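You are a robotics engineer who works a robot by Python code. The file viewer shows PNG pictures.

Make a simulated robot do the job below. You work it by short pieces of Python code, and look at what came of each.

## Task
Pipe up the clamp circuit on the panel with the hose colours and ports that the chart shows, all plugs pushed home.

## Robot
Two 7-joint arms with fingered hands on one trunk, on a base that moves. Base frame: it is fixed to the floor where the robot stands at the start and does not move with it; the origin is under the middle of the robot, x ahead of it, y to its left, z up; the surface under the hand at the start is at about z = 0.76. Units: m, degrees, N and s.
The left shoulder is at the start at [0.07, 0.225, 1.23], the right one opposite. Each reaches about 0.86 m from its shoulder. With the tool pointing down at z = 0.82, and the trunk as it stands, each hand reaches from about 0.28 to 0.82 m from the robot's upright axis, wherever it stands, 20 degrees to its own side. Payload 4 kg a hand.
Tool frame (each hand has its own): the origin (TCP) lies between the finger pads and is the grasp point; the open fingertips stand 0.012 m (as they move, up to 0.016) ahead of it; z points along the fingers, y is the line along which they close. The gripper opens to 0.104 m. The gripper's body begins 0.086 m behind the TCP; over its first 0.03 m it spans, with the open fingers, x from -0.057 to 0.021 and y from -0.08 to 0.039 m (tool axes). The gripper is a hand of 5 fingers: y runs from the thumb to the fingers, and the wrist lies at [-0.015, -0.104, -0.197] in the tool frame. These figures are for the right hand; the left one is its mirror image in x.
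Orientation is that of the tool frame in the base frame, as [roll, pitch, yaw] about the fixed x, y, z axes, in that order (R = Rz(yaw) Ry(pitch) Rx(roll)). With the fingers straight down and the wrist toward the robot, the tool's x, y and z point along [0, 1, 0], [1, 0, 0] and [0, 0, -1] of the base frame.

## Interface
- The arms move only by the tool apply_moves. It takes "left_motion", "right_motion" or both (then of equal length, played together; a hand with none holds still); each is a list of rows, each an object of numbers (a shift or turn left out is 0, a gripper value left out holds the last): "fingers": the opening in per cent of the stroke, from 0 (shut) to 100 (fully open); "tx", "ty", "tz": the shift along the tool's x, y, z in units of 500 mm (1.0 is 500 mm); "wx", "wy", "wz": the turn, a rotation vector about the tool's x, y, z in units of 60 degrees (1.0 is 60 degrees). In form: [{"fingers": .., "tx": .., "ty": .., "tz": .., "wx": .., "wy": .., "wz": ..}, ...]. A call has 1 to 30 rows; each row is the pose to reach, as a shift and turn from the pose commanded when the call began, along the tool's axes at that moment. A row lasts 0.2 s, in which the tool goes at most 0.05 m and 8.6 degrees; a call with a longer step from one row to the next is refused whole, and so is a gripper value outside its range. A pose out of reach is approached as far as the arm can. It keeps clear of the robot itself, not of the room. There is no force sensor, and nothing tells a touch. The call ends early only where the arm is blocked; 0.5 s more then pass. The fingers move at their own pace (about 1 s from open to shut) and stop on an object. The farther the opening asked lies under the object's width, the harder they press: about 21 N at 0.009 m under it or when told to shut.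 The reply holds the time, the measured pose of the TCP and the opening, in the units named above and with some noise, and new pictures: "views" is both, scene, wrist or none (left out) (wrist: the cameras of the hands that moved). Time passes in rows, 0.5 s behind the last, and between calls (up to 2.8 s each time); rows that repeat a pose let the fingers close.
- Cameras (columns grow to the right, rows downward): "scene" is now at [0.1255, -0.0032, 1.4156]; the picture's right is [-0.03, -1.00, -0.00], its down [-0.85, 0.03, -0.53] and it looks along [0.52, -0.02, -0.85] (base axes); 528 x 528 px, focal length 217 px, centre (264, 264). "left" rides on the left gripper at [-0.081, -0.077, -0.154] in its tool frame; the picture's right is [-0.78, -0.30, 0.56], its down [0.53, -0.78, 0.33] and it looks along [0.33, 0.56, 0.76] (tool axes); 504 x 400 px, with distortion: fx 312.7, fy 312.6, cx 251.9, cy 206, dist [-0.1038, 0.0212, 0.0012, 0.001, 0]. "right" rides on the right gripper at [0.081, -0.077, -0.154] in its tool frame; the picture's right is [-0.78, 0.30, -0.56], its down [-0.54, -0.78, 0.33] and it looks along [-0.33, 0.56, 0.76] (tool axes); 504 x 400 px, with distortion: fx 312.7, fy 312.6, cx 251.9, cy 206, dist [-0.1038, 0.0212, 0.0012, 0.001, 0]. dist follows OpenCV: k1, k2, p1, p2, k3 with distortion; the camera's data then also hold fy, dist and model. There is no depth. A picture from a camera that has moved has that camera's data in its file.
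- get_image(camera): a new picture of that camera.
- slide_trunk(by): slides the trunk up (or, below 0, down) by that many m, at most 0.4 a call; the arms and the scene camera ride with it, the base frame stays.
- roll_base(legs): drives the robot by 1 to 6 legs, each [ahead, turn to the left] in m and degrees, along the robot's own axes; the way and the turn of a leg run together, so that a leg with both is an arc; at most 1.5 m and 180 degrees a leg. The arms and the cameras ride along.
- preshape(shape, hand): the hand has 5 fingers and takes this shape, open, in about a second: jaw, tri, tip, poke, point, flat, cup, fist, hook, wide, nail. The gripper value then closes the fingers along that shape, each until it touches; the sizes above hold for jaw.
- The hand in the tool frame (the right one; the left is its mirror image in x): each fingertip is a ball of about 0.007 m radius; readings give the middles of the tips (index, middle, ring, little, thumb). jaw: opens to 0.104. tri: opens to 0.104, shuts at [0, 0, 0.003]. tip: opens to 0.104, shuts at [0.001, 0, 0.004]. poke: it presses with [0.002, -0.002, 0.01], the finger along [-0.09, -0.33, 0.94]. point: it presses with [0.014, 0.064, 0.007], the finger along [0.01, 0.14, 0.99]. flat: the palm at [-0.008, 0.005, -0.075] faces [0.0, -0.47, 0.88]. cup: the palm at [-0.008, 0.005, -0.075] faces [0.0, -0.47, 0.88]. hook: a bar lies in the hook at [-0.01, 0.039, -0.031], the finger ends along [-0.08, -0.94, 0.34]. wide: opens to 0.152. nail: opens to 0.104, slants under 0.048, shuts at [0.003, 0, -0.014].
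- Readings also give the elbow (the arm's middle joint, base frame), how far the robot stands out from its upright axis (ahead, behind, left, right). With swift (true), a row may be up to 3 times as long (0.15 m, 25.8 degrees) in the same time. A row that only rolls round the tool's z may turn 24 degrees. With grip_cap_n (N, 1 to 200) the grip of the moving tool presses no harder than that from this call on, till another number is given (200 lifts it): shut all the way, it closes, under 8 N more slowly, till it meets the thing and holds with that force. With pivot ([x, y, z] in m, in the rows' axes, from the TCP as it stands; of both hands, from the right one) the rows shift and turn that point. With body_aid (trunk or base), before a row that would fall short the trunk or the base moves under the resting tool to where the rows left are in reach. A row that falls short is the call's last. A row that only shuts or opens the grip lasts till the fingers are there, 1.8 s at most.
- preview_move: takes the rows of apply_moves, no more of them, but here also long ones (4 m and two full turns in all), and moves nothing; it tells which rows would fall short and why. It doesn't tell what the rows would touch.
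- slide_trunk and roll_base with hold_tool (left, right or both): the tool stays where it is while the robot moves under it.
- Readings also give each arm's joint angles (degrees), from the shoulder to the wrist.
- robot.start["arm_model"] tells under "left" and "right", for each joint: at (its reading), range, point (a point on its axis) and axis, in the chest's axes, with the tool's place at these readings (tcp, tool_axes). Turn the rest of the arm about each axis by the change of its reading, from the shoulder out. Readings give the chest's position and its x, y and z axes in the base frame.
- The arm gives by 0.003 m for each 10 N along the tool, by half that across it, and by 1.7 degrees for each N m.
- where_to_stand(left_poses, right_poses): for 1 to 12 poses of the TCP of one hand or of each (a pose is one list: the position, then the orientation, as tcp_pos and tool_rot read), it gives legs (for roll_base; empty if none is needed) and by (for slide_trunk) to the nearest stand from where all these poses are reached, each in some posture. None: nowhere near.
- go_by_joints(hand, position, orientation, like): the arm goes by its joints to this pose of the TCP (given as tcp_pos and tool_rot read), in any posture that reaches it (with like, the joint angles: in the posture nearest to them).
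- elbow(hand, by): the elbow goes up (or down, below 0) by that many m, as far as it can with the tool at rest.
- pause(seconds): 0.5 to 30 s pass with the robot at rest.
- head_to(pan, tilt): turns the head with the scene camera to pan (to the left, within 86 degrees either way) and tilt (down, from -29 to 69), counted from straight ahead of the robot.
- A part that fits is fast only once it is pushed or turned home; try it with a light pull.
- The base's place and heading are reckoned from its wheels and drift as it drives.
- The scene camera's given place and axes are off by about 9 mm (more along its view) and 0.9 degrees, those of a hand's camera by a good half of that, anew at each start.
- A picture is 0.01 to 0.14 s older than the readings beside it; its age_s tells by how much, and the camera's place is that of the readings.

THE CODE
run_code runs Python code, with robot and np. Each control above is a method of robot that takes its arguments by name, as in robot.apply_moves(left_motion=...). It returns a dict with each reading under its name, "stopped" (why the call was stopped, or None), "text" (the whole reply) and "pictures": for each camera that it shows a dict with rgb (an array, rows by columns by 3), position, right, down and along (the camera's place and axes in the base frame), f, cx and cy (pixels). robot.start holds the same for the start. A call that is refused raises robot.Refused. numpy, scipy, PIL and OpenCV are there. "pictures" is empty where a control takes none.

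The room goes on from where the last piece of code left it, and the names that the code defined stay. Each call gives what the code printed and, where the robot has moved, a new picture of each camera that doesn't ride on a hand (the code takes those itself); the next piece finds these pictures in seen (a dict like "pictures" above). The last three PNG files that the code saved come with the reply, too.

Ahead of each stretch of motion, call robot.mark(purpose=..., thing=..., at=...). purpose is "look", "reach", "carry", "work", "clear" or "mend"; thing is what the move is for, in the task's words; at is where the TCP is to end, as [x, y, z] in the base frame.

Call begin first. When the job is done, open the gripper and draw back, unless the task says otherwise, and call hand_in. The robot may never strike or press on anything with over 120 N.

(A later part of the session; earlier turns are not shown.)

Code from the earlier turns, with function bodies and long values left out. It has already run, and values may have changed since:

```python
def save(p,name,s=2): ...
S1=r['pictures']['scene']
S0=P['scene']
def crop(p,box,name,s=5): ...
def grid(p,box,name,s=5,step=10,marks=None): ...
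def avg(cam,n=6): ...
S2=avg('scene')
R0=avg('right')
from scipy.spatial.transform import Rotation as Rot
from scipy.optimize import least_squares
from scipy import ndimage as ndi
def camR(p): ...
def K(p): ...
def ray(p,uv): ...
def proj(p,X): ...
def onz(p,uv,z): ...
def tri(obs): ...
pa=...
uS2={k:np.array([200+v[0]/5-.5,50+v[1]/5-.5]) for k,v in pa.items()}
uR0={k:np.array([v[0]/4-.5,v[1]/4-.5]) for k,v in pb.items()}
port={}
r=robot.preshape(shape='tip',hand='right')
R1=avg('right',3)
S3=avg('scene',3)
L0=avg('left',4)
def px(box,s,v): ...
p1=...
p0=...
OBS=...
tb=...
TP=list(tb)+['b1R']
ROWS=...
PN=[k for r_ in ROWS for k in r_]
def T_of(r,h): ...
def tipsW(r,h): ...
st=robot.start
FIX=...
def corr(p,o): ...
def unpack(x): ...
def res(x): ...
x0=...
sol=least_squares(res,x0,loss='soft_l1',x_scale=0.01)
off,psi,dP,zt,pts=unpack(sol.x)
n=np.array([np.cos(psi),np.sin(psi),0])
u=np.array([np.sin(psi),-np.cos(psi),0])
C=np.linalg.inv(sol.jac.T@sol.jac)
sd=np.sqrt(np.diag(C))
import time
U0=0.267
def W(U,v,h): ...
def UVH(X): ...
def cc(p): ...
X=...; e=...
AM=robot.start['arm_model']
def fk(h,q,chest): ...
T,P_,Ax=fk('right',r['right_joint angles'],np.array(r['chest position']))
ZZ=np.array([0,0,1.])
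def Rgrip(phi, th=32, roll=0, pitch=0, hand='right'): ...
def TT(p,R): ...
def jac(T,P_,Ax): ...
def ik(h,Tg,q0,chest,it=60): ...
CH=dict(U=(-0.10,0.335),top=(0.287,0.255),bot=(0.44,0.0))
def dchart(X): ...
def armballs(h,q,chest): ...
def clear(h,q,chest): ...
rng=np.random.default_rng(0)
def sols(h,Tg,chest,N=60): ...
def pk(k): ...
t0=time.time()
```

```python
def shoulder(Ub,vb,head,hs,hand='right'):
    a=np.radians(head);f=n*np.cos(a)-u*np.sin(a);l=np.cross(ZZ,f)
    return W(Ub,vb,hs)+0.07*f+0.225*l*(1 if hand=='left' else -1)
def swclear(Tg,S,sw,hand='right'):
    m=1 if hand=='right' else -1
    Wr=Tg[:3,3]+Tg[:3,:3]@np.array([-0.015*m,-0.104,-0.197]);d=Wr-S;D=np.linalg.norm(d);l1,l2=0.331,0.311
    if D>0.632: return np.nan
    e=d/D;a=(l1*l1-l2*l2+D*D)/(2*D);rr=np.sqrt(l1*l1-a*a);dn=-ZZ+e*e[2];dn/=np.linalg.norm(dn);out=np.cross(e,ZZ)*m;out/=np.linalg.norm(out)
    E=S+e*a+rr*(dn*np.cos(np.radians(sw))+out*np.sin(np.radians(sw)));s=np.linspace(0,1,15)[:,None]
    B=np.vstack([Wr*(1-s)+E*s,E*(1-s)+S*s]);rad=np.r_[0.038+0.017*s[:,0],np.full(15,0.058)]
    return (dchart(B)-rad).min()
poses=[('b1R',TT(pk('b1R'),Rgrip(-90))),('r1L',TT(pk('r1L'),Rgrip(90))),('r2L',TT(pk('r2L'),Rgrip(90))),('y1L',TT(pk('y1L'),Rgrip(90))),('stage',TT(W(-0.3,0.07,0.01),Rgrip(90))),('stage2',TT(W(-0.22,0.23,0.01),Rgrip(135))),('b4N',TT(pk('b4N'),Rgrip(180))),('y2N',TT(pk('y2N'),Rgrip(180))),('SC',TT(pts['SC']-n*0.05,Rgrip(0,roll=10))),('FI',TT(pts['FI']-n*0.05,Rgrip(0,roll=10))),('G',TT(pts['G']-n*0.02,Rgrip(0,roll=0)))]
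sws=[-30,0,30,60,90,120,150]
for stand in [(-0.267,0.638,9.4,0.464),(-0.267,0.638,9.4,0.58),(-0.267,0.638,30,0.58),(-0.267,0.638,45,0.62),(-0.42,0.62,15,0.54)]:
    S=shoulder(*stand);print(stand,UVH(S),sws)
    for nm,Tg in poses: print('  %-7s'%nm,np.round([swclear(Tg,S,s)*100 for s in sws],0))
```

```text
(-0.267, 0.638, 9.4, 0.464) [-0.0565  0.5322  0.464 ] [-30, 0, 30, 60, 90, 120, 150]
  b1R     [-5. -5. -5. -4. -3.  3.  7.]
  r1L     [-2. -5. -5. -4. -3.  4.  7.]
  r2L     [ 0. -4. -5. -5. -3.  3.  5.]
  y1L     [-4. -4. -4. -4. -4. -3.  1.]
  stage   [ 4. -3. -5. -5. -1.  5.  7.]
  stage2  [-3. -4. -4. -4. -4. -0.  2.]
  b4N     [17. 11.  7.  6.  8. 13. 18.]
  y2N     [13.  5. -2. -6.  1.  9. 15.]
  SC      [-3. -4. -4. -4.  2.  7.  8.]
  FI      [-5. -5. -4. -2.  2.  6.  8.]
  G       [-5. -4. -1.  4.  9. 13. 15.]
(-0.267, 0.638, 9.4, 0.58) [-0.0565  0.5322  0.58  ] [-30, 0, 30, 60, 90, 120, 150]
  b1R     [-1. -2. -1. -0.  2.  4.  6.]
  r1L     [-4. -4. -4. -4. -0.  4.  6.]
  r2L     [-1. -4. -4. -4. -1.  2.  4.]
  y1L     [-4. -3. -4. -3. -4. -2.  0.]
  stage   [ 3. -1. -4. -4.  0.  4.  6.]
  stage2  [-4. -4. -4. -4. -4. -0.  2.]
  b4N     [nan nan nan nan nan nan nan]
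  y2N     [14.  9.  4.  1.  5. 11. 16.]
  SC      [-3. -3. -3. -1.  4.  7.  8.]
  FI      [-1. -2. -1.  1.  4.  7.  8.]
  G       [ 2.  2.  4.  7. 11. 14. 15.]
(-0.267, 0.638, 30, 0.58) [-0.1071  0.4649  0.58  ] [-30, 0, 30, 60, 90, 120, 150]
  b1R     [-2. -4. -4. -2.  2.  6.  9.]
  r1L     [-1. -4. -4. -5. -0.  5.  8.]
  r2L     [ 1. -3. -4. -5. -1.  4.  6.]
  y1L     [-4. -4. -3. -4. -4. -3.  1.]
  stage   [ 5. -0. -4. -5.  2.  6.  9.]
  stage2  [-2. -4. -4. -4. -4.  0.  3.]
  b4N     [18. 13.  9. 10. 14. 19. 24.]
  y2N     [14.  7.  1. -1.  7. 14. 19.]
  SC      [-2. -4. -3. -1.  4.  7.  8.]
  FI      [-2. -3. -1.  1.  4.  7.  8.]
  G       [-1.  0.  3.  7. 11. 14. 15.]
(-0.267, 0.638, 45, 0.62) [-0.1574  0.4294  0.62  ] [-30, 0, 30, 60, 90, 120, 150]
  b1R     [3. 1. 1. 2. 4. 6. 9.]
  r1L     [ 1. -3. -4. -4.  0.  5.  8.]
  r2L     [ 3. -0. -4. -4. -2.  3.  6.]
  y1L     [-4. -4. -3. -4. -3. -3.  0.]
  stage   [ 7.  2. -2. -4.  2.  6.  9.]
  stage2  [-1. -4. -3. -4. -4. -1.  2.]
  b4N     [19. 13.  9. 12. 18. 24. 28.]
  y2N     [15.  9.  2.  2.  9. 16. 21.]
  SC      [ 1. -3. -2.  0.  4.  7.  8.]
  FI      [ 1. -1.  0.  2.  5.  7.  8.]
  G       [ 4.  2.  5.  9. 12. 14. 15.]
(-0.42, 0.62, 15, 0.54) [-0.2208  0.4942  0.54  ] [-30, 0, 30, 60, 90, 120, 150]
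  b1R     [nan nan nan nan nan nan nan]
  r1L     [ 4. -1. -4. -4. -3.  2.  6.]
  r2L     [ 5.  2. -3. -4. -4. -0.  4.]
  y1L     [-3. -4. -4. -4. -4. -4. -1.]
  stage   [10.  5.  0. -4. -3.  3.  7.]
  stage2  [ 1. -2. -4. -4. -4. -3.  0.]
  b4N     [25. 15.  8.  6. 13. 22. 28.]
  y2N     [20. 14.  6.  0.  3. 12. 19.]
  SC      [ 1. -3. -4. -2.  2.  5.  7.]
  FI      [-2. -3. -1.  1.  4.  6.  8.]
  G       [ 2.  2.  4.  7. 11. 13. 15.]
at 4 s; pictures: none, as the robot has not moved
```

```python
def Rz(a): return Rot.from_euler('z',a,degrees=True).as_matrix()
def chestT(Ub,vb,head,hs): return TT(W(Ub,vb,hs),Rz(head+np.degrees(psi)))
Z3=np.zeros(3)
def fkw(h,q,Cc):
    T,P_,Ax=fk(h,q,Z3);return Cc@T,P_@Cc[:3,:3].T+Cc[:3,3],Ax@Cc[:3,:3].T
def swivel(h,P_):
    m=1 if h=='right' else -1;S,E,Wr=P_[1],P_[3],P_[5];e=(Wr-S)/np.linalg.norm(Wr-S);dn=-ZZ+e*e[2];dn/=np.linalg.norm(dn);out=np.cross(e,ZZ)*m;out/=np.linalg.norm(out)
    return np.degrees(np.arctan2((E-S)@out,(E-S)@dn))
def iksw(h,Tg,sw,Cc,q0,lim=False):
    rg=np.array(AM[h]['range'])
    def f(q):
        T,P_,Ax=fkw(h,q,Cc);return np.r_[Tg[:3,3]-T[:3,3],0.3*Rot.from_matrix(Tg[:3,:3]@T[:3,:3].T).as_rotvec(),0.002*((swivel(h,P_)-sw+180)%360-180)]
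    s=least_squares(f,q0,method='lm',max_nfev=400);return s.x,np.linalg.norm(s.fun)<1e-3
def balls(h,q,Cc):
    T,P_,Ax=fkw(h,q,Cc);s=np.linspace(0,1,12)[:,None];m=1 if h=='right' else -1
    hb=np.array([[0.081*m,-0.077,-0.154],[-0.018*m,-0.05,-0.13],[-0.02*m,0,-0.085],[-0.03*m,0.015,-0.05]])@T[:3,:3].T+T[:3,3]
    return np.vstack([P_[5]*(1-s)+P_[3]*s,P_[3]*(1-s)+P_[1]*s,hb]),np.r_[0.038+0.017*s[:,0],np.full(12,0.058),0.02,0.045,0.04,0.028]
def clr(h,q,Cc):
    B,rad=balls(h,q,Cc);p=UVH(B);ins=(np.abs(p[:,0])<0.35+rad)&(p[:,2]<0.5+rad);ins[24:]=False
    return np.array([(dchart(B)-rad).min(),((p[:,1]-rad)[ins].min() if ins.any() else 1)])
def RL(phi,th=32,roll=0,pitch=0): return Rgrip(phi,th,roll,pitch,'left')
posesL=[('G',TT(pts['G']-n*0.02,RL(0,roll=60))),('FI',TT(pts['FI']-n*0.03,RL(0,roll=50))),('RO',TT(pts['RO']-n*0.03,RL(0,roll=40))),('SD',TT(pts['SD']-n*0.03,RL(0,roll=40))),('SB',TT(pts['SB']-n*0.03,RL(0,roll=30))),('CB',TT(pts['CB']-n*0.03,RL(0,roll=40))),('KO',TT(pts['KO']-n*0.03,RL(0,roll=30))),('LO',TT(pts['LO']-n*0.03,RL(0,roll=40))),
 ('r1R',TT(pk('r1R'),RL(-90))),('r2R',TT(pk('r2R'),RL(-90))),('y1R',TT(pk('y1R'),RL(-90))),('b2R',TT(pk('b2R'),RL(-90))),('r3R',TT(pk('r3R'),RL(-90))),('b4N',TT(pk('b4N'),RL(180))),('y2N',TT(pk('y2N'),RL(180))),('y2F',TT(pk('y2F'),RL(0))),('b4F',TT(pk('b4F'),RL(0))),('st135',TT(W(-0.23,0.28,0.01),RL(135))),('b1L',TT(pk('b1L'),RL(90)))]
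def wrap(q): return (np.array(q)+180)%360-180
for stand in [(-0.267,0.638,-60,0.464),(-0.1,0.63,-35,0.464)]:
    Cc=chestT(*stand);print(stand,UVH(shoulder(*stand,hand='left')))
    for nm,Tg in posesL:
        s=''
        for sw in [35,75]:
            q,ok=iksw('left',Tg,sw,Cc,[30,30,-40,80,0,-50,0]);q=wrap(q)
            if q[5]>0: q[4]+=180;q[6]+=180;q[5]*=-1;q=wrap(q)
            s+=' | %s %s %s'%(ok,np.round(q).astype(int),np.round(clr('left',q,Cc)*100).astype(int))
        print('  %-6s'%nm,s)
```

```text
(-0.267, 0.638, -60, 0.464) [-0.3189  0.4081  0.464 ]
  G       | True [  63   11  -34   49   15  -80 -168] [ 4 10] | True [  76   20  -74   49   48  -71 -154] [11 10]
  FI      | True [  50   14  -33   58   11  -85 -169] [ 2 11] | True [  66   25  -74   58   43  -76 -152] [10 10]
  RO      | True [  63   17  -31   69   13 -116 -179] [ 7 11] | True [  81   31  -72   69   53 -103 -158] [16  7]
  SD      | True [  29   25  -22   88    8 -101 -176] [ 6 11] | True [  51   45  -66   88   39  -90 -150] [10  6]
  SB      | True [  18   29  -14  100    4 -112  176] [ 7 11] | True [  40   53  -57  100   38 -100 -154] [10  6]
  CB      | True [  60   30  -22   97   21 -137  178] [12  8] | True [ -93  129  112   97   64 -116 -154] [22  3]
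  KO      | True [ -20   24   31  129    6 -108  150] [17 11] | True [ 140  125 -156  129   30  -96 -175] [17 11]
  LO      | True [  -3   44   39  137   35 -133  163] [22 11] | True [ -55   68   65  137   62 -104 -168] [22 11]
  r1R     | True [ 43  12 -34  46  -8 -48 104] [ 1 12] | True [ 55  20 -75  46  14 -47 125] [ 5 12]
  r2R     | True [ 29  17 -33  70 -10 -59 105] [ 4 16] | True [ 49  31 -74  70   8 -59 132] [ 6 11]
  y1R     | False [ 59  -9 -31   7 -26 -37 118] [-4 19] | False [ 60  -8 -51   7  -7 -37 120] [-4 19]
  b2R     | True [-28  -9  63 115  52 -56   2] [25 35] | True [-54  12  40 115  47 -29  36] [25 35]
  r3R     | False [-62  36 -17 144 -43 -72 125] [11 34] | False [-37  60 -50 142 -39 -92 149] [11 28]
  b4N     | False [-42  62 -44 151  13 -70  37] [17 28] | True [ -55   -1   76   82   76 -116 -106] [27 35]
  y2N     | False [-43  57 -42 141   7 -53  38] [13 29] | True [ -53  -11   63  109   79 -108  -84] [27 35]
  y2F     | True [-22  14  55  97 -18 -75 116] [25 34] | True [-45  34  36  97   1 -79 147] [27 33]
  b4F     | True [155 155  81 -62 177 -45  92] [26 33] | True [ 130  153 -122   76    9  -52  123] [27 34]
  st135   | True [ -17   20   20  105   68 -117  -65] [12  9] | True [-23  50  -3 105  93 -85 -59] [12  9]
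  b1L     | True [   3   27    3   88   50 -136 -103] [15  4] | True [  11   53  -33   88   85 -110  -90] [16  4]
(-0.1, 0.63, -35, 0.464) [-0.2442  0.4436  0.464 ]
  G       | True [  56    1  -43   68   17  -87 -172] [ 1 10] | True [  74   11  -79   68   47  -74 -152] [10 10]
  FI      | True [  45    6  -44   74   12  -89 -174] [-1 11] | True [  66   17  -81   74   41  -78 -152] [ 8 10]
  RO      | True [  59    6  -39   83   15 -120  177] [ 4 11] | True [  81   20  -75   83   54 -104 -159] [14  7]
  SD      | True [  29   20  -35   96    9 -100  176] [ 4 11] | True [  56   36  -76   96   37  -88 -156] [10  9]
  SB      | True [  20   25  -27  105    4 -108  166] [ 5 11] | True [  48   46  -70  105   35  -97 -162] [10 10]
  CB      | True [  61   19  -29  105   26 -138  173] [ 9 10] | True [  87   39  -68  105   66 -114 -159] [20  6]
  KO      | True [ -12   28   20  124   11 -101  136] [16 11] | True [ 157  119 -172  124   31  -88  169] [17 11]
  LO      | True [   8   44   24  132   39 -126  150] [20 11] | True [   0   79 -169 -118 -118  -93  168] [22 11]
  r1R     | True [ 36   6 -47  63  -5 -51  96] [ 0 12] | True [ 55  14 -85  63  11 -49 123] [ 4 12]
  r2R     | True [ 26  14 -46  82  -7 -58  97] [ 2 16] | True [ 50  24 -86  82   6 -58 129] [ 6 12]
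  y1R     | True [ 42  -8 -56  49 -11 -52 108] [-5 19] | True [ 57  -3 -91  49  13 -52 129] [ 0 18]
  b2R     | True [-24   9  52 104  61 -63  -7] [22 34] | True [-46  32  33 104  74 -33   9] [24 39]
  r3R     | True [-24 -25  78 121  65 -83 -35] [20 39] | True [-55  -9  47 121  79 -49 -23] [21 39]
  b4N     | True [ 153  146   86  -45 -152 -126 -137] [23 39] | True [ -49   33   61   59   74 -117 -118] [24 39]
  y2N     | True [ -26    7   76   94   45 -138 -108] [23 39] | True [ -52   19   53   94   82 -111  -92] [24 39]
  y2F     | True [-11  27  38  84 -13 -65 108] [20 28] | True [-26  50  17  84   5 -67 138] [24 33]
  b4F     | True [-10  41  57  51   3 -41  84] [22 31] | True [-27  53  32  51  18 -38 111] [24 33]
  st135   | True [ -10   24    9  102   62 -127  -78] [12  9] | True [ -7  54 -20 102  90 -96 -71] [12  9]
  b1L     | True [   9   26  -11   89   37 -139 -120] [12  4] | True [  27   49  -52   89   78 -115 -101] [16  4]
at 4 s; pictures: none, as the robot has not moved
```

```python
def RB(phi,th=48,roll=0,pitch=0,hand='left'):
    # plug points to the little-finger side; roll + = hand leans to its own side
    a=n*np.cos(np.radians(phi))-u*np.sin(np.radians(phi));t=np.radians(th)
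    z=a*np.sin(t)-ZZ*np.cos(t);x=a*np.cos(t)+ZZ*np.sin(t)
    if hand=='right': x=-x
    R=np.stack([x,np.cross(z,x),z],1)
    R=Rot.from_rotvec(a*np.radians(roll)*(1 if hand=='right' else -1)).as_matrix()@R
    return Rot.from_rotvec(np.cross(a,ZZ)*np.radians(pitch)).as_matrix()@R
posesB=[(k,TT(pts[k]-n*0.03,RB(0,roll=0))) for k in ['G','FI','RO','SD','SB','CB','KO','LO']]+[(k,TT(pk(k),RB(ph))) for k,ph in [('r1L',90),('r2L',90),('y1L',90),('b1L',90),('b1R',-90),('b2R',-90),('r3R',-90),('b4N',180),('y2N',180),('y2F',0),('b4F',0),('r4F',0)]]+[('st90',TT(W(-0.28,0.1,0.01),RB(90))),('st135',TT(W(-0.23,0.28,0.01),RB(135))),('stRO',TT(W(-0.02,0.1,0.01),RB(90))),('stR',TT(W(0.2,0.2,0.01),RB(-100)))]
def best(h,Tg,sw,Cc):
    rg=np.array(AM[h]['range']);b=None
    for q0 in [[30,30,-40,80,0,-50,0],[0,20,0,80,60,-60,-60],[0,20,20,100,-60,-60,60],[50,10,-50,50,0,-40,120]]:
        q,ok=iksw(h,Tg,sw,Cc,q0);q=wrap(q)
        if q[3]<0: continue
        if q[1]>90 and (q[0]<-66 or q[0]>130): q[0]+=180;q[1]=180-q[1];q[2]+=180;q=wrap(q)
        if q[5]>0: q[4]+=180;q[6]+=180;q[5]*=-1;q=wrap(q)
        b=(q,ok)
        if ok: break
    return b
def table(h,poses,stand,sws=(35,75)):
    Cc=chestT(*stand);print(stand,UVH(shoulder(*stand,hand=h)));rg=np.array(AM[h]['range'])
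    for nm,Tg in poses:
        s=''
        for sw in sws:
            b=best(h,Tg,sw,Cc)
            if b is None or not b[1]: s+=' | none';continue
            q=b[0];s+=' | %s%s %s'%('' if (q>rg[:,0]).all() and (q<rg[:,1]).all() else 'LIM',np.round(q).astype(int),np.round(clr(h,q,Cc)*100).astype(int))
        print('  %-6s'%nm,s)
for stand in [(-0.267,0.638,-40,0.464),(-0.15,0.63,-15,0.464)]: table('left',posesB,stand)
```

```text
(-0.267, 0.638, -40, 0.464) [-0.3944  0.4397  0.464 ]
  G       | none | none
  FI      | [ 56  -8 -46  38  -6 -39 -14] [ 0 13] | [ 67  -3 -83  38  15 -38   7] [ 5 13]
  RO      | [ 60   1 -41  69   6 -67 -26] [ 7 13] | [ 78  12 -77  69  28 -60  -1] [ 9 10]
  SD      | [ 32  15 -40  82  -3 -50 -21] [ 6 13] | [ 56  27 -80  82   4 -50  14] [ 8 10]
  SB      | [ 19  24 -30  99   2 -51 -28] [ 9 13] | [ 46  42 -73  99   1 -51  12] [ 9 11]
  CB      | [ 58  15 -32  99  16 -88 -31] [14 12] | [ 83  33 -71  99  38 -74  -3] [17  6]
  KO      | [-17  24  16 122  35 -52 -68] [23 13] | [-22  58  -1 122  17 -35 -20] [23 13]
  LO      | [  6  38  14 135  39 -81 -48] [21 13] | [ -5  73   5 135  41 -56 -17] [21 13]
  r1L     | [  29   14  -40   70  -26 -109   45] [ 9 11] | [  49   25  -80   70   15 -111   70] [10 11]
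  r2L     | [  18   20  -38   87  -28 -114   44] [ 9 16] | LIM[  43   34  -80   87   15 -117   75] [ 9 12]
  y1L     | LIM[  36    2  -52   60  -20 -116   55] [ 2 19] | LIM[  54    9  -89   60   24 -115   78] [ 3 16]
  b1L     | LIM[  16   20  -50   96  -25 -127   54] [ 1 24] | LIM[  46   29  -91   96   25 -127   92] [ 1 13]
  b1R     | none | none
  b2R     | LIM[   4   32   21   69   80 -116 -174] [31 37] | LIM[   1   54  -11   69  112  -93 -177] [32 38]
  r3R     | [ -25   12   30  108   76 -115 -167] [22 38] | [ -37   41   10  108   99  -82 -166] [22 38]
  b4N     | LIM[ -32   -5   45  116  -30 -125   55] [33 38] | LIM[ -50   22   24  116   17 -129   98] [33 38]
  y2N     | LIM[ -32   16    6  119   12 -146  113] [23 22] | LIM[ -28   49  -18  119   60 -124  153] [23 22]
  y2F     | [ -16   24   52   79   81  -62 -133] [33 38] | [ -35   43   31   79  115  -36 -138] [33 38]
  b4F     | [ -14   47   67   31   90  -79 -164] [33 38] | [ -27   53   38   31  130  -69 -168] [33 38]
  r4F     | [  -3   34   37   65   81  -53 -131] [32 38] | [ -15   53   10   65  119  -32 -137] [33 38]
  st90    | [  11   23  -34   95  -30 -113   43] [ 9 17] | LIM[  38   39  -77   95   12 -118   76] [ 9 14]
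  st135   | LIM[  22   16  -49   87   19 -148  109] [ 3 22] | LIM[  48   25  -89   87   70 -127  139] [ 4 13]
  stRO    | none | none
  stR     | none | none
(-0.15, 0.63, -15, 0.464) [-0.3492  0.5042  0.464 ]
  G       | none | none
  FI      | [ 52 -21 -57  40   2 -36 -24] [-2 13] | [ 65 -17 -90  40  19 -33   0] [ 3 13]
  RO      | [ 59 -13 -50  69  13 -64 -33] [ 5 13] | [ 79  -4 -80  69  32 -55  -8] [ 9 13]
  SD      | [ 36   5 -53  79   7 -45 -33] [ 4 13] | [ 59  13 -89  79   9 -41   6] [ 6 13]
  SB      | [ 27  17 -44  94  14 -46 -42] [ 8 13] | [ 54  29 -84  94   8 -40   1] [ 9 13]
  CB      | [ 60   1 -41  96  24 -83 -37] [12 13] | [ 84  17 -73  96  43 -66 -11] [17 12]
  KO      | [  2  29  -4 111  48 -53 -81] [23 13] | [ 18  59 -40 111  42 -28 -44] [23 13]
  LO      | [ 24  35  -8 123  49 -76 -59] [21 13] | [ 49  65 -49 123  54 -47 -34] [21 13]
  r1L     | [ 33   4 -53  66 -28 -99  40] [ 7 11] | [  53   11  -90   66   10 -103   62] [ 8 11]
  r2L     | [  24   13  -51   84  -30 -104   38] [ 8 16] | [  49   22  -90   84    8 -109   65] [ 8 16]
  y1L     | [  35   -6  -64   62  -24 -109   49] [ 0 19] | [  54   -3  -98   62   18 -111   71] [ 1 19]
  b1L     | LIM[  20   16  -62   96  -29 -116   45] [ 1 25] | LIM[  49   21 -100   96   14 -121   79] [ 1 19]
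  b1R     | none | none
  b2R     | LIM[  34   29  -11   44   74 -118  171] [27 33] | [  43   41  -53   44  111 -103  171] [30 36]
  r3R     | LIM[  -8   24   10   96   77 -121 -172] [22 44] | LIM[  -4   53  -21   96  104  -91 -172] [22 43]
  b4N     | LIM[ -21   16   26  105  -28 -124   51] [33 45] | LIM[ -30   46    5  105   19 -127   91] [33 45]
  y2N     | LIM[ -18   23   -4  112   -6 -144   86] [23 22] | LIM[  -3   53  -38  112   51 -130  133] [23 22]
  y2F     | [  12   36   18   56   87  -63 -143] [32 41] | [  12   54  -18   56  126  -45 -150] [33 42]
  b4F     | none | none
  r4F     | [  35   35   -3   32   93  -56 -149] [30 37] | [  41   45  -45   32  135  -46 -155] [31 39]
  st90    | [  19   18  -47   91  -31 -102   35] [ 9 17] | [  46   29  -88   91    5 -109   65] [ 9 17]
  st135   | LIM[  24   11  -62   87    2 -144   89] [ 2 22] | LIM[  51   15  -98   87   57 -130  125] [ 3 19]
  stRO    | LIM[ 47 -26 -62  23 -21 -95  55] [-5 17] | LIM[ 55 -25 -98  23  19 -95  63] [-5 17]
  stR     | none | none
at 4 s; pictures: none, as the robot has not moved
```

```python
posesB=[(k,TT(pts[k]-n*0.03,RB(0,roll=ro))) for k,ro in [('G',0),('FI',-10),('SD',-20),('CB',0),('KO',0)]]+[(k,TT(pk(k),RB(ph))) for k,ph in [('r1L',90),('r2L',90),('y1L',90),('b1L',90),('b2L',90),('r3L',90),('b3R',-90),('b4N',180),('y2N',180),('r4N',180),('y2F',0),('b4F',0)]]+[('st90',TT(W(-0.28,0.1,0.01),RB(90))),('stRO',TT(W(-0.06,0.08,0.01),RB(90)))]
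for stand in [(-0.267,0.638,-50,0.55),(-0.1,0.63,-30,0.54),(0.0,0.63,-20,0.54)]: table('left',posesB,stand,(30,70))
```

```text
(-0.267, 0.638, -50, 0.55) [-0.358   0.4206  0.55  ]
  G       | [ 62  -8 -36  22 -12 -34 -12] [ 7 13] | [ 69  -4 -75  22  16 -34   2] [ 7 13]
  FI      | [ 52  -4 -37  29 -13 -38 -16] [ 4 13] | [ 60   2 -76  29  13 -38   0] [ 7 13]
  SD      | [ 28  14 -31  71  -8 -58 -31] [ 3 13] | [ 47  28 -71  71   9 -58  -3] [ 8 11]
  CB      | [ 38  23 -20 109   9 -84 -33] [14 13] | [ 62  47 -60 109  25 -73  -1] [17  5]
  KO      | [-24   8  32 113  45 -43 -92] [23 13] | [-37  38  13 113  18 -23 -37] [23 13]
  r1L     | [ 19  15 -26  62 -32 -98  52] [ 7 11] | [  35   28  -66   62    6 -102   72] [ 9 11]
  r2L     | [   6   18  -23   78  -33 -102   51] [ 8 16] | [  25   36  -64   78    4 -108   77] [ 9 15]
  y1L     | [  28    6  -40   52  -25 -106   62] [-1 19] | [  43   14  -80   52   17 -107   80] [ 1 17]
  b1L     | [   4   19  -37   86  -28 -114   62] [ 1 25] | LIM[  29   33  -79   86   14 -118   93] [ 1 15]
  b2L     | [-19   4  79  77  -7 -23 -31] [31 36] | [-41  14  50  77 -26 -31  25] [35 36]
  r3L     | [ -11  -18  109   91   52  -26 -104] [27 36] | [-40 -17  70  91 -12 -11  -9] [35 36]
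  b3R     | LIM[ -15   12   47   79   62 -118  171] [26 35] | LIM[-29  32  20  79  95 -92 176] [26 35]
  b4N     | [ -21  -14   66   98  -37 -103   54] [31 36] | [ -44    4   36   98   -2 -114   84] [36 36]
  y2N     | LIM[ -32   -2   24  104  -11 -127   94] [23 22] | LIM[ -38   27   -1  104   35 -120  132] [23 22]
  r4N     | LIM[ -22    8   23   94   -5 -132   94] [24 14] | LIM[ -27   36   -3   94   43 -122  130] [24 14]
  y2F     | [ -14   22   68   58   84  -64 -155] [32 35] | [ -31   33   40   58  122  -45 -160] [35 35]
  b4F     | none | none
  st90    | [  -1   19  -18   85  -36 -100   50] [ 9 17] | [  17   40  -58   85    1 -108   77] [ 9 16]
  stRO    | [ 41  -2 -38  24 -25 -92  64] [-2 15] | [ 48   2 -77  24  15 -93  72] [ 0 15]
(-0.1, 0.63, -30, 0.54) [-0.2599  0.4569  0.54  ]
  G       | [ 46  -5 -46  63  -3 -49 -24] [ 1 13] | [ 63   4 -81  63  13 -47   4] [ 7 13]
  FI      | [ 38   0 -46  63  -5 -49 -29] [-2 13] | [ 56   9 -83  63  10 -48   0] [ 7 13]
  SD      | [ 22  15 -37  86  -2 -58 -43] [ 1 13] | [ 45  29 -77  86   9 -56 -10] [ 7 13]
  CB      | [ 36  21 -24 118  21 -84 -41] [11 13] | [ 63  46 -62 118  32 -68  -8] [17 10]
  KO      | [ -17   15   31  106   63  -55 -112] [22 13] | [-30  44  12 106  71 -25 -92] [23 13]
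  r1L     | [ 13  16 -30  74 -36 -90  42] [ 5 11] | [ 33  31 -71  74  -2 -99  65] [ 8 11]
  r2L     | [  1  19 -24  87 -39 -90  40] [ 6 16] | [  22   38  -65   87   -7 -101   66] [ 8 16]
  y1L     | [  18   10  -48   73  -31 -105   52] [-1 19] | [  40   19  -87   73    8 -109   77] [ 1 18]
  b1L     | [  -5   23  -37   97  -38 -102   50] [ 0 25] | [  24   39  -80   97   -2 -113   80] [ 1 21]
  b2L     | [-12  27  65  53  16 -16 -54] [26 37] | [-28  38  37  53 -15 -16  15] [30 39]
  r3L     | [ -20    5   88   74   55  -26 -102] [26 40] | [-42  12  58  74  20  -8 -33] [31 40]
  b3R     | LIM[  -4   24   37   65   54 -126  157] [23 29] | [ -14   43    8   65   91 -105  164] [26 35]
  b4N     | [-19   5  59  86 -37 -96  44] [25 40] | [ -38   23   33   86   -3 -106   71] [30 40]
  y2N     | LIM[ -26    1   33  100  -30 -116   64] [21 22] | LIM[ -37   28    8  100   12 -121   99] [23 22]
  r4N     | LIM[ -16   12   25   90  -23 -123   70] [21 14] | LIM[ -22   39   -3   90   25 -123  104] [24 14]
  y2F     | none | none
  b4F     | none | none
  st90    | [ -6  20 -17  91 -41 -86  38] [ 8 17] | [ 13  42 -57  91 -12 -99  64] [ 9 17]
  stRO    | [ 27   4 -46  57 -30 -98  52] [-2 15] | [  44   12  -84   57    8 -102   72] [ 2 15]
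(0.0, 0.63, -20, 0.54) [-0.1875  0.4873  0.54  ]
  G       | [ 40  -1 -48  76   3 -51 -32] [-2 13] | [ 61   9 -82  76  13 -47   1] [ 7 13]
  FI      | [ 32   4 -48  74   1 -49 -38] [-4 13] | [ 54  13 -84  74  10 -47  -4] [ 6 13]
  SD      | [ 18  17 -36  91   5 -55 -54] [-2 13] | [ 43  32 -76  91  10 -51 -18] [ 5 13]
  CB      | [ 34  23 -21 121  31 -82 -48] [ 8 13] | [ 61  49 -59 121  40 -61 -17] [17 13]
  KO      | [ -10   22   30   95   71  -63 -122] [19 13] | [ -21   48    8   95   94  -33 -117] [23 13]
  r1L     | [ 11  17 -27  76 -38 -81  36] [ 2 11] | [ 31  33 -68  76  -8 -91  58] [ 5 11]
  r2L     | [ -1  20 -19  87 -41 -78  33] [ 4 16] | [ 18  40 -59  87 -14 -91  58] [ 6 16]
  y1L     | [ 13  14 -46  80 -35 -97  46] [-4 19] | [  37   24  -86   80    0 -105   71] [ 0 19]
  b1L     | [-12  23 -27  99 -43 -87  40] [ 0 25] | [  14   43  -69   99  -15 -102   67] [ 0 25]
  b2L     | none | none
  r3L     | [ -17   24   77   53   67  -24 -114] [25 43] | [ -34   32   49   53   90   -6 -100] [29 43]
  b3R     | LIM[  11   33   27   42   45 -125  142] [18 20] | [   8   46   -9   42   86 -111  149] [23 28]
  b4N     | [-12  19  53  70 -36 -90  43] [22 36] | [-28  35  27  70  -1 -97  65] [28 43]
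  y2N     | [ -19    8   35   91  -34 -108   54] [18 22] | LIM[ -30   33   10   91    6 -115   84] [23 22]
  r4N     | [  -9   18   24   80  -27 -114   60] [17 14] | LIM[ -13   42   -5   80   16 -117   89] [22 14]
  y2F     | none | none
  b4F     | none | none
  st90    | [ -7  19 -11  90 -42 -72  29] [ 6 17] | [  9  43 -49  90 -18 -87  55] [ 8 17]
  stRO    | [ 22   8 -46  66 -34 -93  46] [-4 15] | [  41   17  -85   66    2 -100   67] [ 0 15]
at 4 s; pictures: none, as the robot has not moved
```

```python
robot.mark(purpose="look",thing="floor beside the robot",at=[0.3979,-0.4606,1.2392])
r=robot.head_to(pan=-85,tilt=25)
for uv in [(205.5,67),(470,59)]:
    d=ray(cc(S2),uv);o=cc(S2)['position'];print(UVH(o+d*((dP+0.045-o@n)/(d@n))))
```

```text
[-0.3474 -0.045   0.4335]
[ 0.212  -0.045   0.4288]
at 6 s; pictures: scene
```

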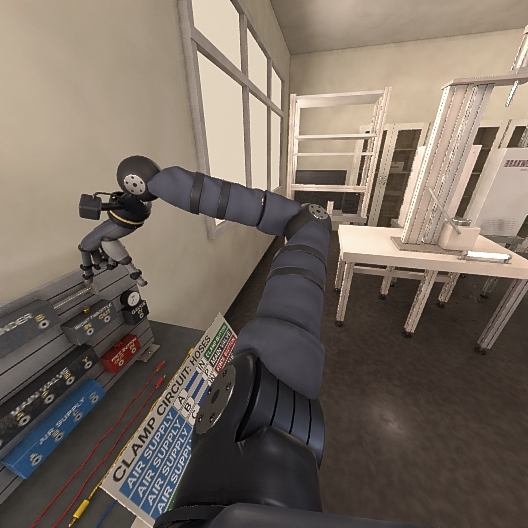

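```python
S4=avg('scene',3);S4['cam']='scene'
T=T_of(r,'right')
tp=np.array([[0,0,0],[0.081,-0.077,-0.154],[-0.015,-0.104,-0.197]]+r['right_fingertips'])@T[:3,:3].T+T[:3,3]
grid(S4,(60,140,230,310),'a.png',5,marks=proj(cc(S4),tp))
print((tp-S4['position'])@S4['along'])
robot.mark(purpose="look",thing="chart",at=[0.18,-0.49,1.27])
r=robot.roll_base(legs=[[-0.22,0],[0,-51]])
print(r['stopped'],r['robot x, y, heading'])
r=robot.head_to(pan=8,tilt=50)
S5=avg('scene',5);S5['cam']='scene'
crop(S5,(170,190,370,350),'b.png',7)
```

```text
[0.4459 0.3014 0.3677 0.45   0.4332 0.445  0.4514 0.4425]
None [-0.2237, -0.0013, -51.7]
at 12 s; pictures: scene, a.png, b.png
```

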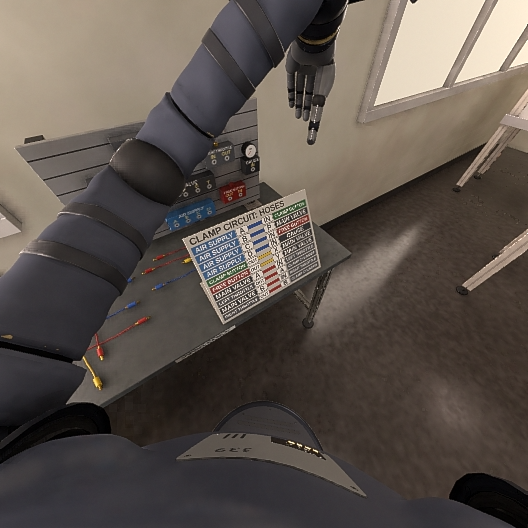

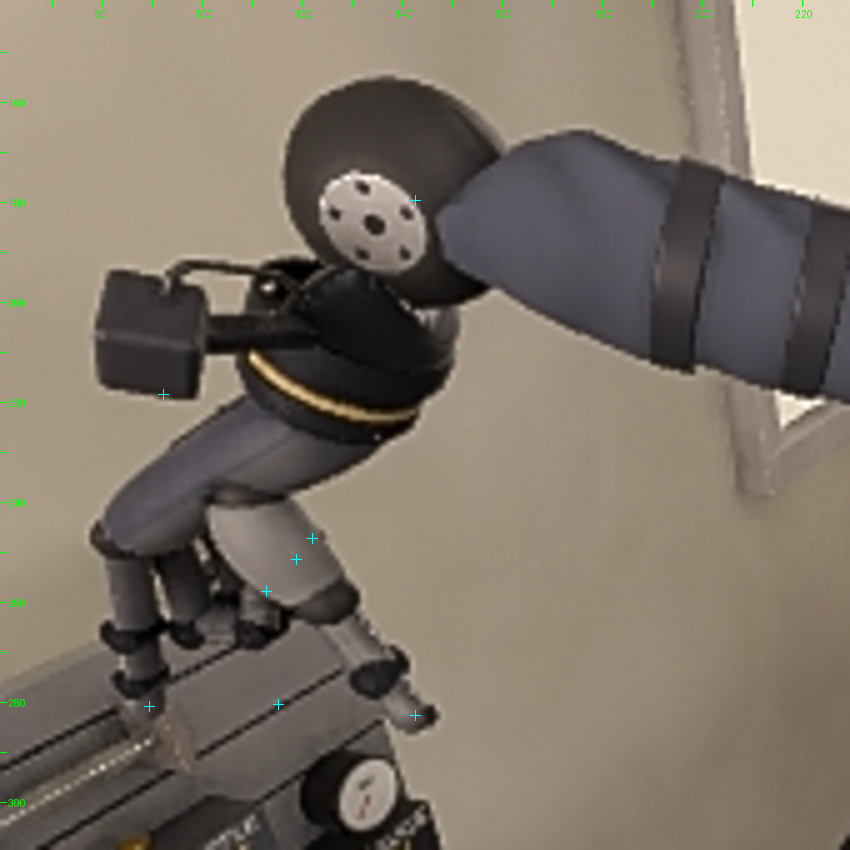

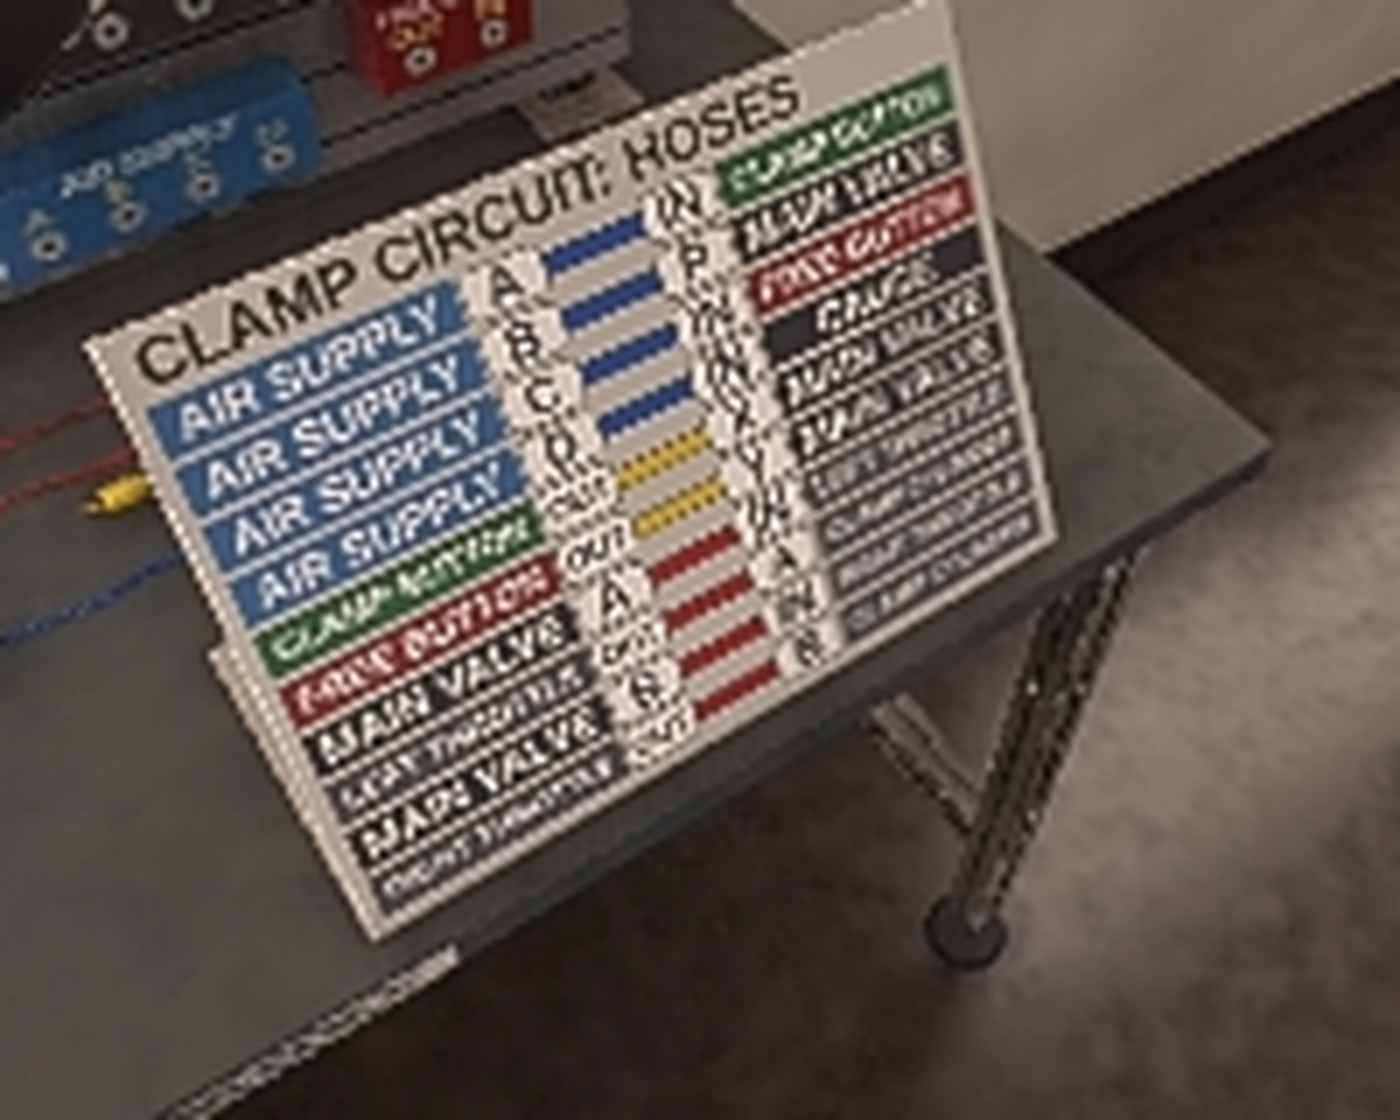

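```python
print(tri([(cc(S2),px((60,170),4,(1101,296))),(cc(S5),px((170,190),7,(82,338))),(cc(S1),np.array([770/3-.5,773/3-.5]))]))
X,e=tri([(cc(S2),px((60,170),4,(1101,296))),(cc(S5),px((170,190),7,(82,338)))]);print(UVH(X),e)
X,e=tri([(cc(S1),(1160/3-.5,570/3-.5)),(cc(S5),px((170,190),7,(935,-5)))]);print(UVH(X),e)
for v in [(375,940),(1055,538),(1272,442)]: print(UVH(onz(cc(S5),px((170,190),7,v),zt)))
x,y,hd=r['robot x, y, heading'];tg=W(-0.03,0.635,0)[:2];d=tg-[x,y];print(tg,np.linalg.norm(d),np.degrees(np.arctan2(d[1],d[0])),hd)
ch=np.degrees(np.arctan2(d[1],d[0]));turn=2*(ch-hd)
robot.mark(purpose="reach",thing="blue hose",at=[0.52,-0.51,1.40])
r=robot.slide_trunk(by=0.135)
r=robot.roll_base(legs=[[float(np.linalg.norm(d)),float(turn)],[0,float(-24.4-hd-turn)]])
print(r['text'])
```

```text
(array([ 0.3227, -0.2288,  1.0159]), [np.float64(0.002409705918078959), np.float64(0.003097256764628752), np.float64(0.0009445010485406144)])
[-0.0933  0.2813  0.2491] [np.float64(0.002716971935906154), np.float64(0.002716971935906209)]
[0.3464 0.2811 0.2429] [np.float64(0.0009565809432236505), np.float64(0.0009565809432235001)]
[-0.094   0.4464  0.    ]
[0.3273 0.4526 0.    ]
[0.4809 0.4726 0.    ]
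[-0.0353 -0.2344] 0.2996654086103668 -51.057075437846436 -51.7
time: 18.3
left_tcp_pos: [0.5173, -0.5006, 1.4036]
left_tool_rot: [-180.0, -0.1, 66.1]
left_grip_width: 0.1037
left_shape: jaw
left_fingertips: [[-0.0062, 0.0581, 0.0023], [0.0115, 0.0588, 0.0041], [0.0282, 0.0596, 0.0001], [0.0429, 0.0566, -0.0196], [-0.0002, -0.0593, 0.0019]]
left_joint angles: [94.1, -0.5, -47.9, 70.3, 41.4, -110.5, 48.5]
left_elbow: [0.4153, -0.2055, 1.4008]
right_tcp_pos: [0.1472, -0.8176, 1.3729]
right_tool_rot: [179.9, 0.0, 66.2]
right_grip_width: 0.1037
right_shape: tip
right_fingertips: [[0.0017, 0.0582, 0.0026], [-0.009, -0.004, -0.0483], [-0.0256, -0.0069, -0.0554], [-0.0355, -0.009, -0.061], [-0.0003, -0.0598, 0.0024]]
right_joint angles: [40.0, 113.6, -16.1, 111.6, 108.4, -70.4, 14.4]
right_elbow: [-0.2456, -0.7241, 1.4743]
trunk travel left (down, up): [-0.86, 0.08]
robot x, y, heading: [-0.0335, -0.2397, -23.5]
stands out: [0.686, 0.27, 0.308, 0.601]
chest position: [-0.0338, -0.2363, 1.3657]
chest axes: [[0.9154, -0.4026, -0.0001], [0.4026, 0.9154, -0.0001], [0.0001, 0.0, 1.0]]
head pan, tilt: [8.0, 49.9]
at 18 s; pictures: scene
```

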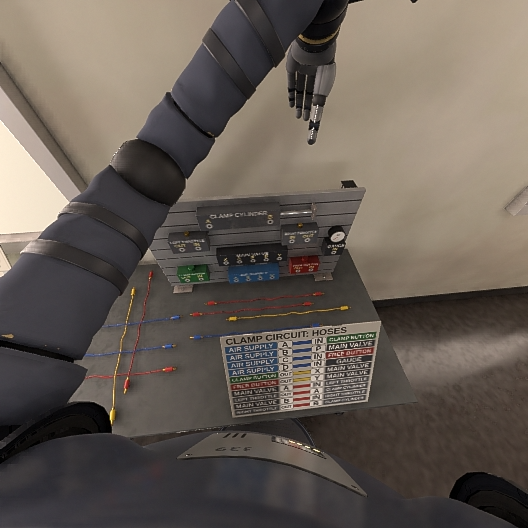

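```python
import inspect
LIB=r'''
def onplane(p,uv,N,d0):
    d=ray(p,uv);o=np.array(p['position']);return o+d*((d0-o@N)/(d@N))[...,None]
RO_,RI_=0.0095,0.0036
def ringfit(p,X,search=5,blur=None,Ro=None,Ri=None,mask=None):
    # p: corrected picture, X: predicted port centre. returns uv, score
    Ro=Ro or RO_;Ri=Ri or RI_
    blur=blur or {'scene':0.6,'right':0.85,'left':1.25}[p['cam']]
    if (X-p['position'])@p['along']<0.05: return None
    dd=(X-p['position'])@camR(p)
    if np.hypot(dd[0],dd[1])/dd[2]>(1.3 if 'dist' in p else 2): return None
    c=proj(p,X);an=np.linspace(0,6.3,16)[:,None];e=proj(p,X+1.35*Ro*(u*np.cos(an)+ZZ*np.sin(an)));hw=np.ceil(np.abs(e-c).max(0)+2).astype(int)
    ci=np.round(c).astype(int);H,Wd=p['rgb'].shape[:2]
    if (ci-hw<0).any() or ci[0]+hw[0]>=Wd or ci[1]+hw[1]>=H: return None
    ss=3;gx=np.arange(-(hw[0]+3)*ss,(hw[0]+3)*ss+1)/ss;gy=np.arange(-(hw[1]+3)*ss,(hw[1]+3)*ss+1)/ss
    G=np.stack(np.meshgrid(gx,gy),-1);rho=np.linalg.norm(onplane(p,(G+c).reshape(-1,2),n,X@n)-X,axis=1).reshape(G.shape[:2])
    A1=ndi.gaussian_filter((rho<Ro)*1.,blur*ss);A2=ndi.gaussian_filter((rho<Ri)*1.,blur*ss);Mk=ndi.gaussian_filter((rho<1.25*Ro)*1.,1.0*ss)
    I=p['rgb'].astype(float).min(2)
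    def score(dx,full=False):
        cc_=c+dx;c0=np.round(cc_).astype(int);xs=np.arange(c0[0]-hw[0],c0[0]+hw[0]+1);ys=np.arange(c0[1]-hw[1],c0[1]+hw[1]+1)
        if xs[0]<0 or ys[0]<0 or xs[-1]>=Wd or ys[-1]>=H: return 1.
        Y,Xx=np.meshgrid((ys-cc_[1]-gy[0])*ss,(xs-cc_[0]-gx[0])*ss,indexing='ij')
        a1,a2,w=[ndi.map_coordinates(A,[Y,Xx],order=1).ravel() for A in (A1,A2,Mk)];w=np.sqrt(np.clip(w*1.5,0,1));b=I[np.ix_(ys,xs)].ravel()
        if mask is not None: w=w*mask[np.ix_(ys,xs)].ravel()
        if w.sum()<8: return 1.
        A=np.c_[np.ones_like(a1),a1-1.25*a2,a2];co=np.linalg.lstsq(A*w[:,None],b*w,rcond=None)[0]
        if co[1]<15 or abs(co[2])>0.7*co[1]: return 1.
        m=(b*w*w).sum()/(w*w).sum();return (((A@co-b)*w)**2).sum()/(((b-m)*w)**2).sum()
    from scipy.optimize import minimize
    g=[(score(np.array([i,j],float)),i,j) for i in range(-search,search+1) for j in range(-search,search+1)];s0,i,j=min(g)
    if s0>0.7: return None
    m=minimize(score,[i,j],method='Nelder-Mead',options=dict(xatol=0.02,fatol=1e-5,initial_simplex=np.array([[i,j],[i+.5,j],[i,j+.5]],float)))
    return c+m.x,m.fun
def findports(p,search=4,thr=0.25,names=None,shift=None):
    q=cc(p);out={}
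    for k in (names or PN):
        f=ringfit(q,pts[k],search)
        if f is not None and f[1]<thr: out[k]=f
    return out
def snap(cam,nn=4):
    p=avg(cam,nn);p['cam']=cam;return p
'''
exec(LIB)
r=robot.pause(seconds=0.5)
print(r['robot x, y, heading'],r['chest position'],r['chest axes'][0],r['left_tcp_pos'],r['left_tool_rot'])
S6=snap('scene')
f=findports(S6,4,0.5)
for k,v in f.items(): print(k,v[0]-proj(cc(S6),pts[k]),round(v[1],2))
grid(S6,(130,180,390,350),'a.png',5,marks=[v[0] for v in f.values()]+[list(proj(cc(S6),pts[k]))+[(255,0,255)] for k in TP])
for Ro in [0.008,0.009,0.01,0.011]:
    print(Ro,[np.mean([ringfit(cc(R0),pts[k],1,Ro=Ro,Ri=Ri)[1] for k in ['CB','RI','MX','LI']]).round(3) for Ri in [0.003,0.0035,0.004,0.0045]])
```

```text
[-0.0335, -0.2397, -23.5] [-0.0335, -0.2364, 1.3657] [0.9154, -0.4027, -0.0004] [0.5175, -0.5007, 1.4035] [180.0, -0.1, 66.2]
CA [3.6914 0.3367] 0.18
CB [3.6926 0.7036] 0.27
LO [ 3.4073 -0.0002] 0.28
LI [3.357  0.1223] 0.37
RI [3.4223 0.7797] 0.27
RO [3.5907 0.8543] 0.19
G [3.3998 1.0309] 0.33
MX [3.0606 0.3241] 0.31
MA [3.1827 0.241 ] 0.24
MP [3.1641 0.3917] 0.26
MB [3.1513 0.3309] 0.31
MY [3.1385 0.5054] 0.22
KO [ 2.8947 -0.0522] 0.26
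KI [2.888  0.0736] 0.47
SA [2.8568 0.3665] 0.27
SB [-2.6777 -4.0493] 0.46
FO [3.0073 0.7953] 0.41
FI [3.077  0.7797] 0.44
Traceback (most recent call last):
  File "code18", line 53, in <module>
    print(Ro,[np.mean([ringfit(cc(R0),pts[k],1,Ro=Ro,Ri=Ri)[1] for k in ['CB','RI','MX','LI']]).round(3) for Ri in [0.003,0.0035,0.004,0.0045]])
                       ~~~~~~~~~~~~~~~~~~~~~~~~~~~~~~~~~~~~^^^
TypeError: 'NoneType' object is not subscriptable
at 19 s; pictures: scene, a.png
```

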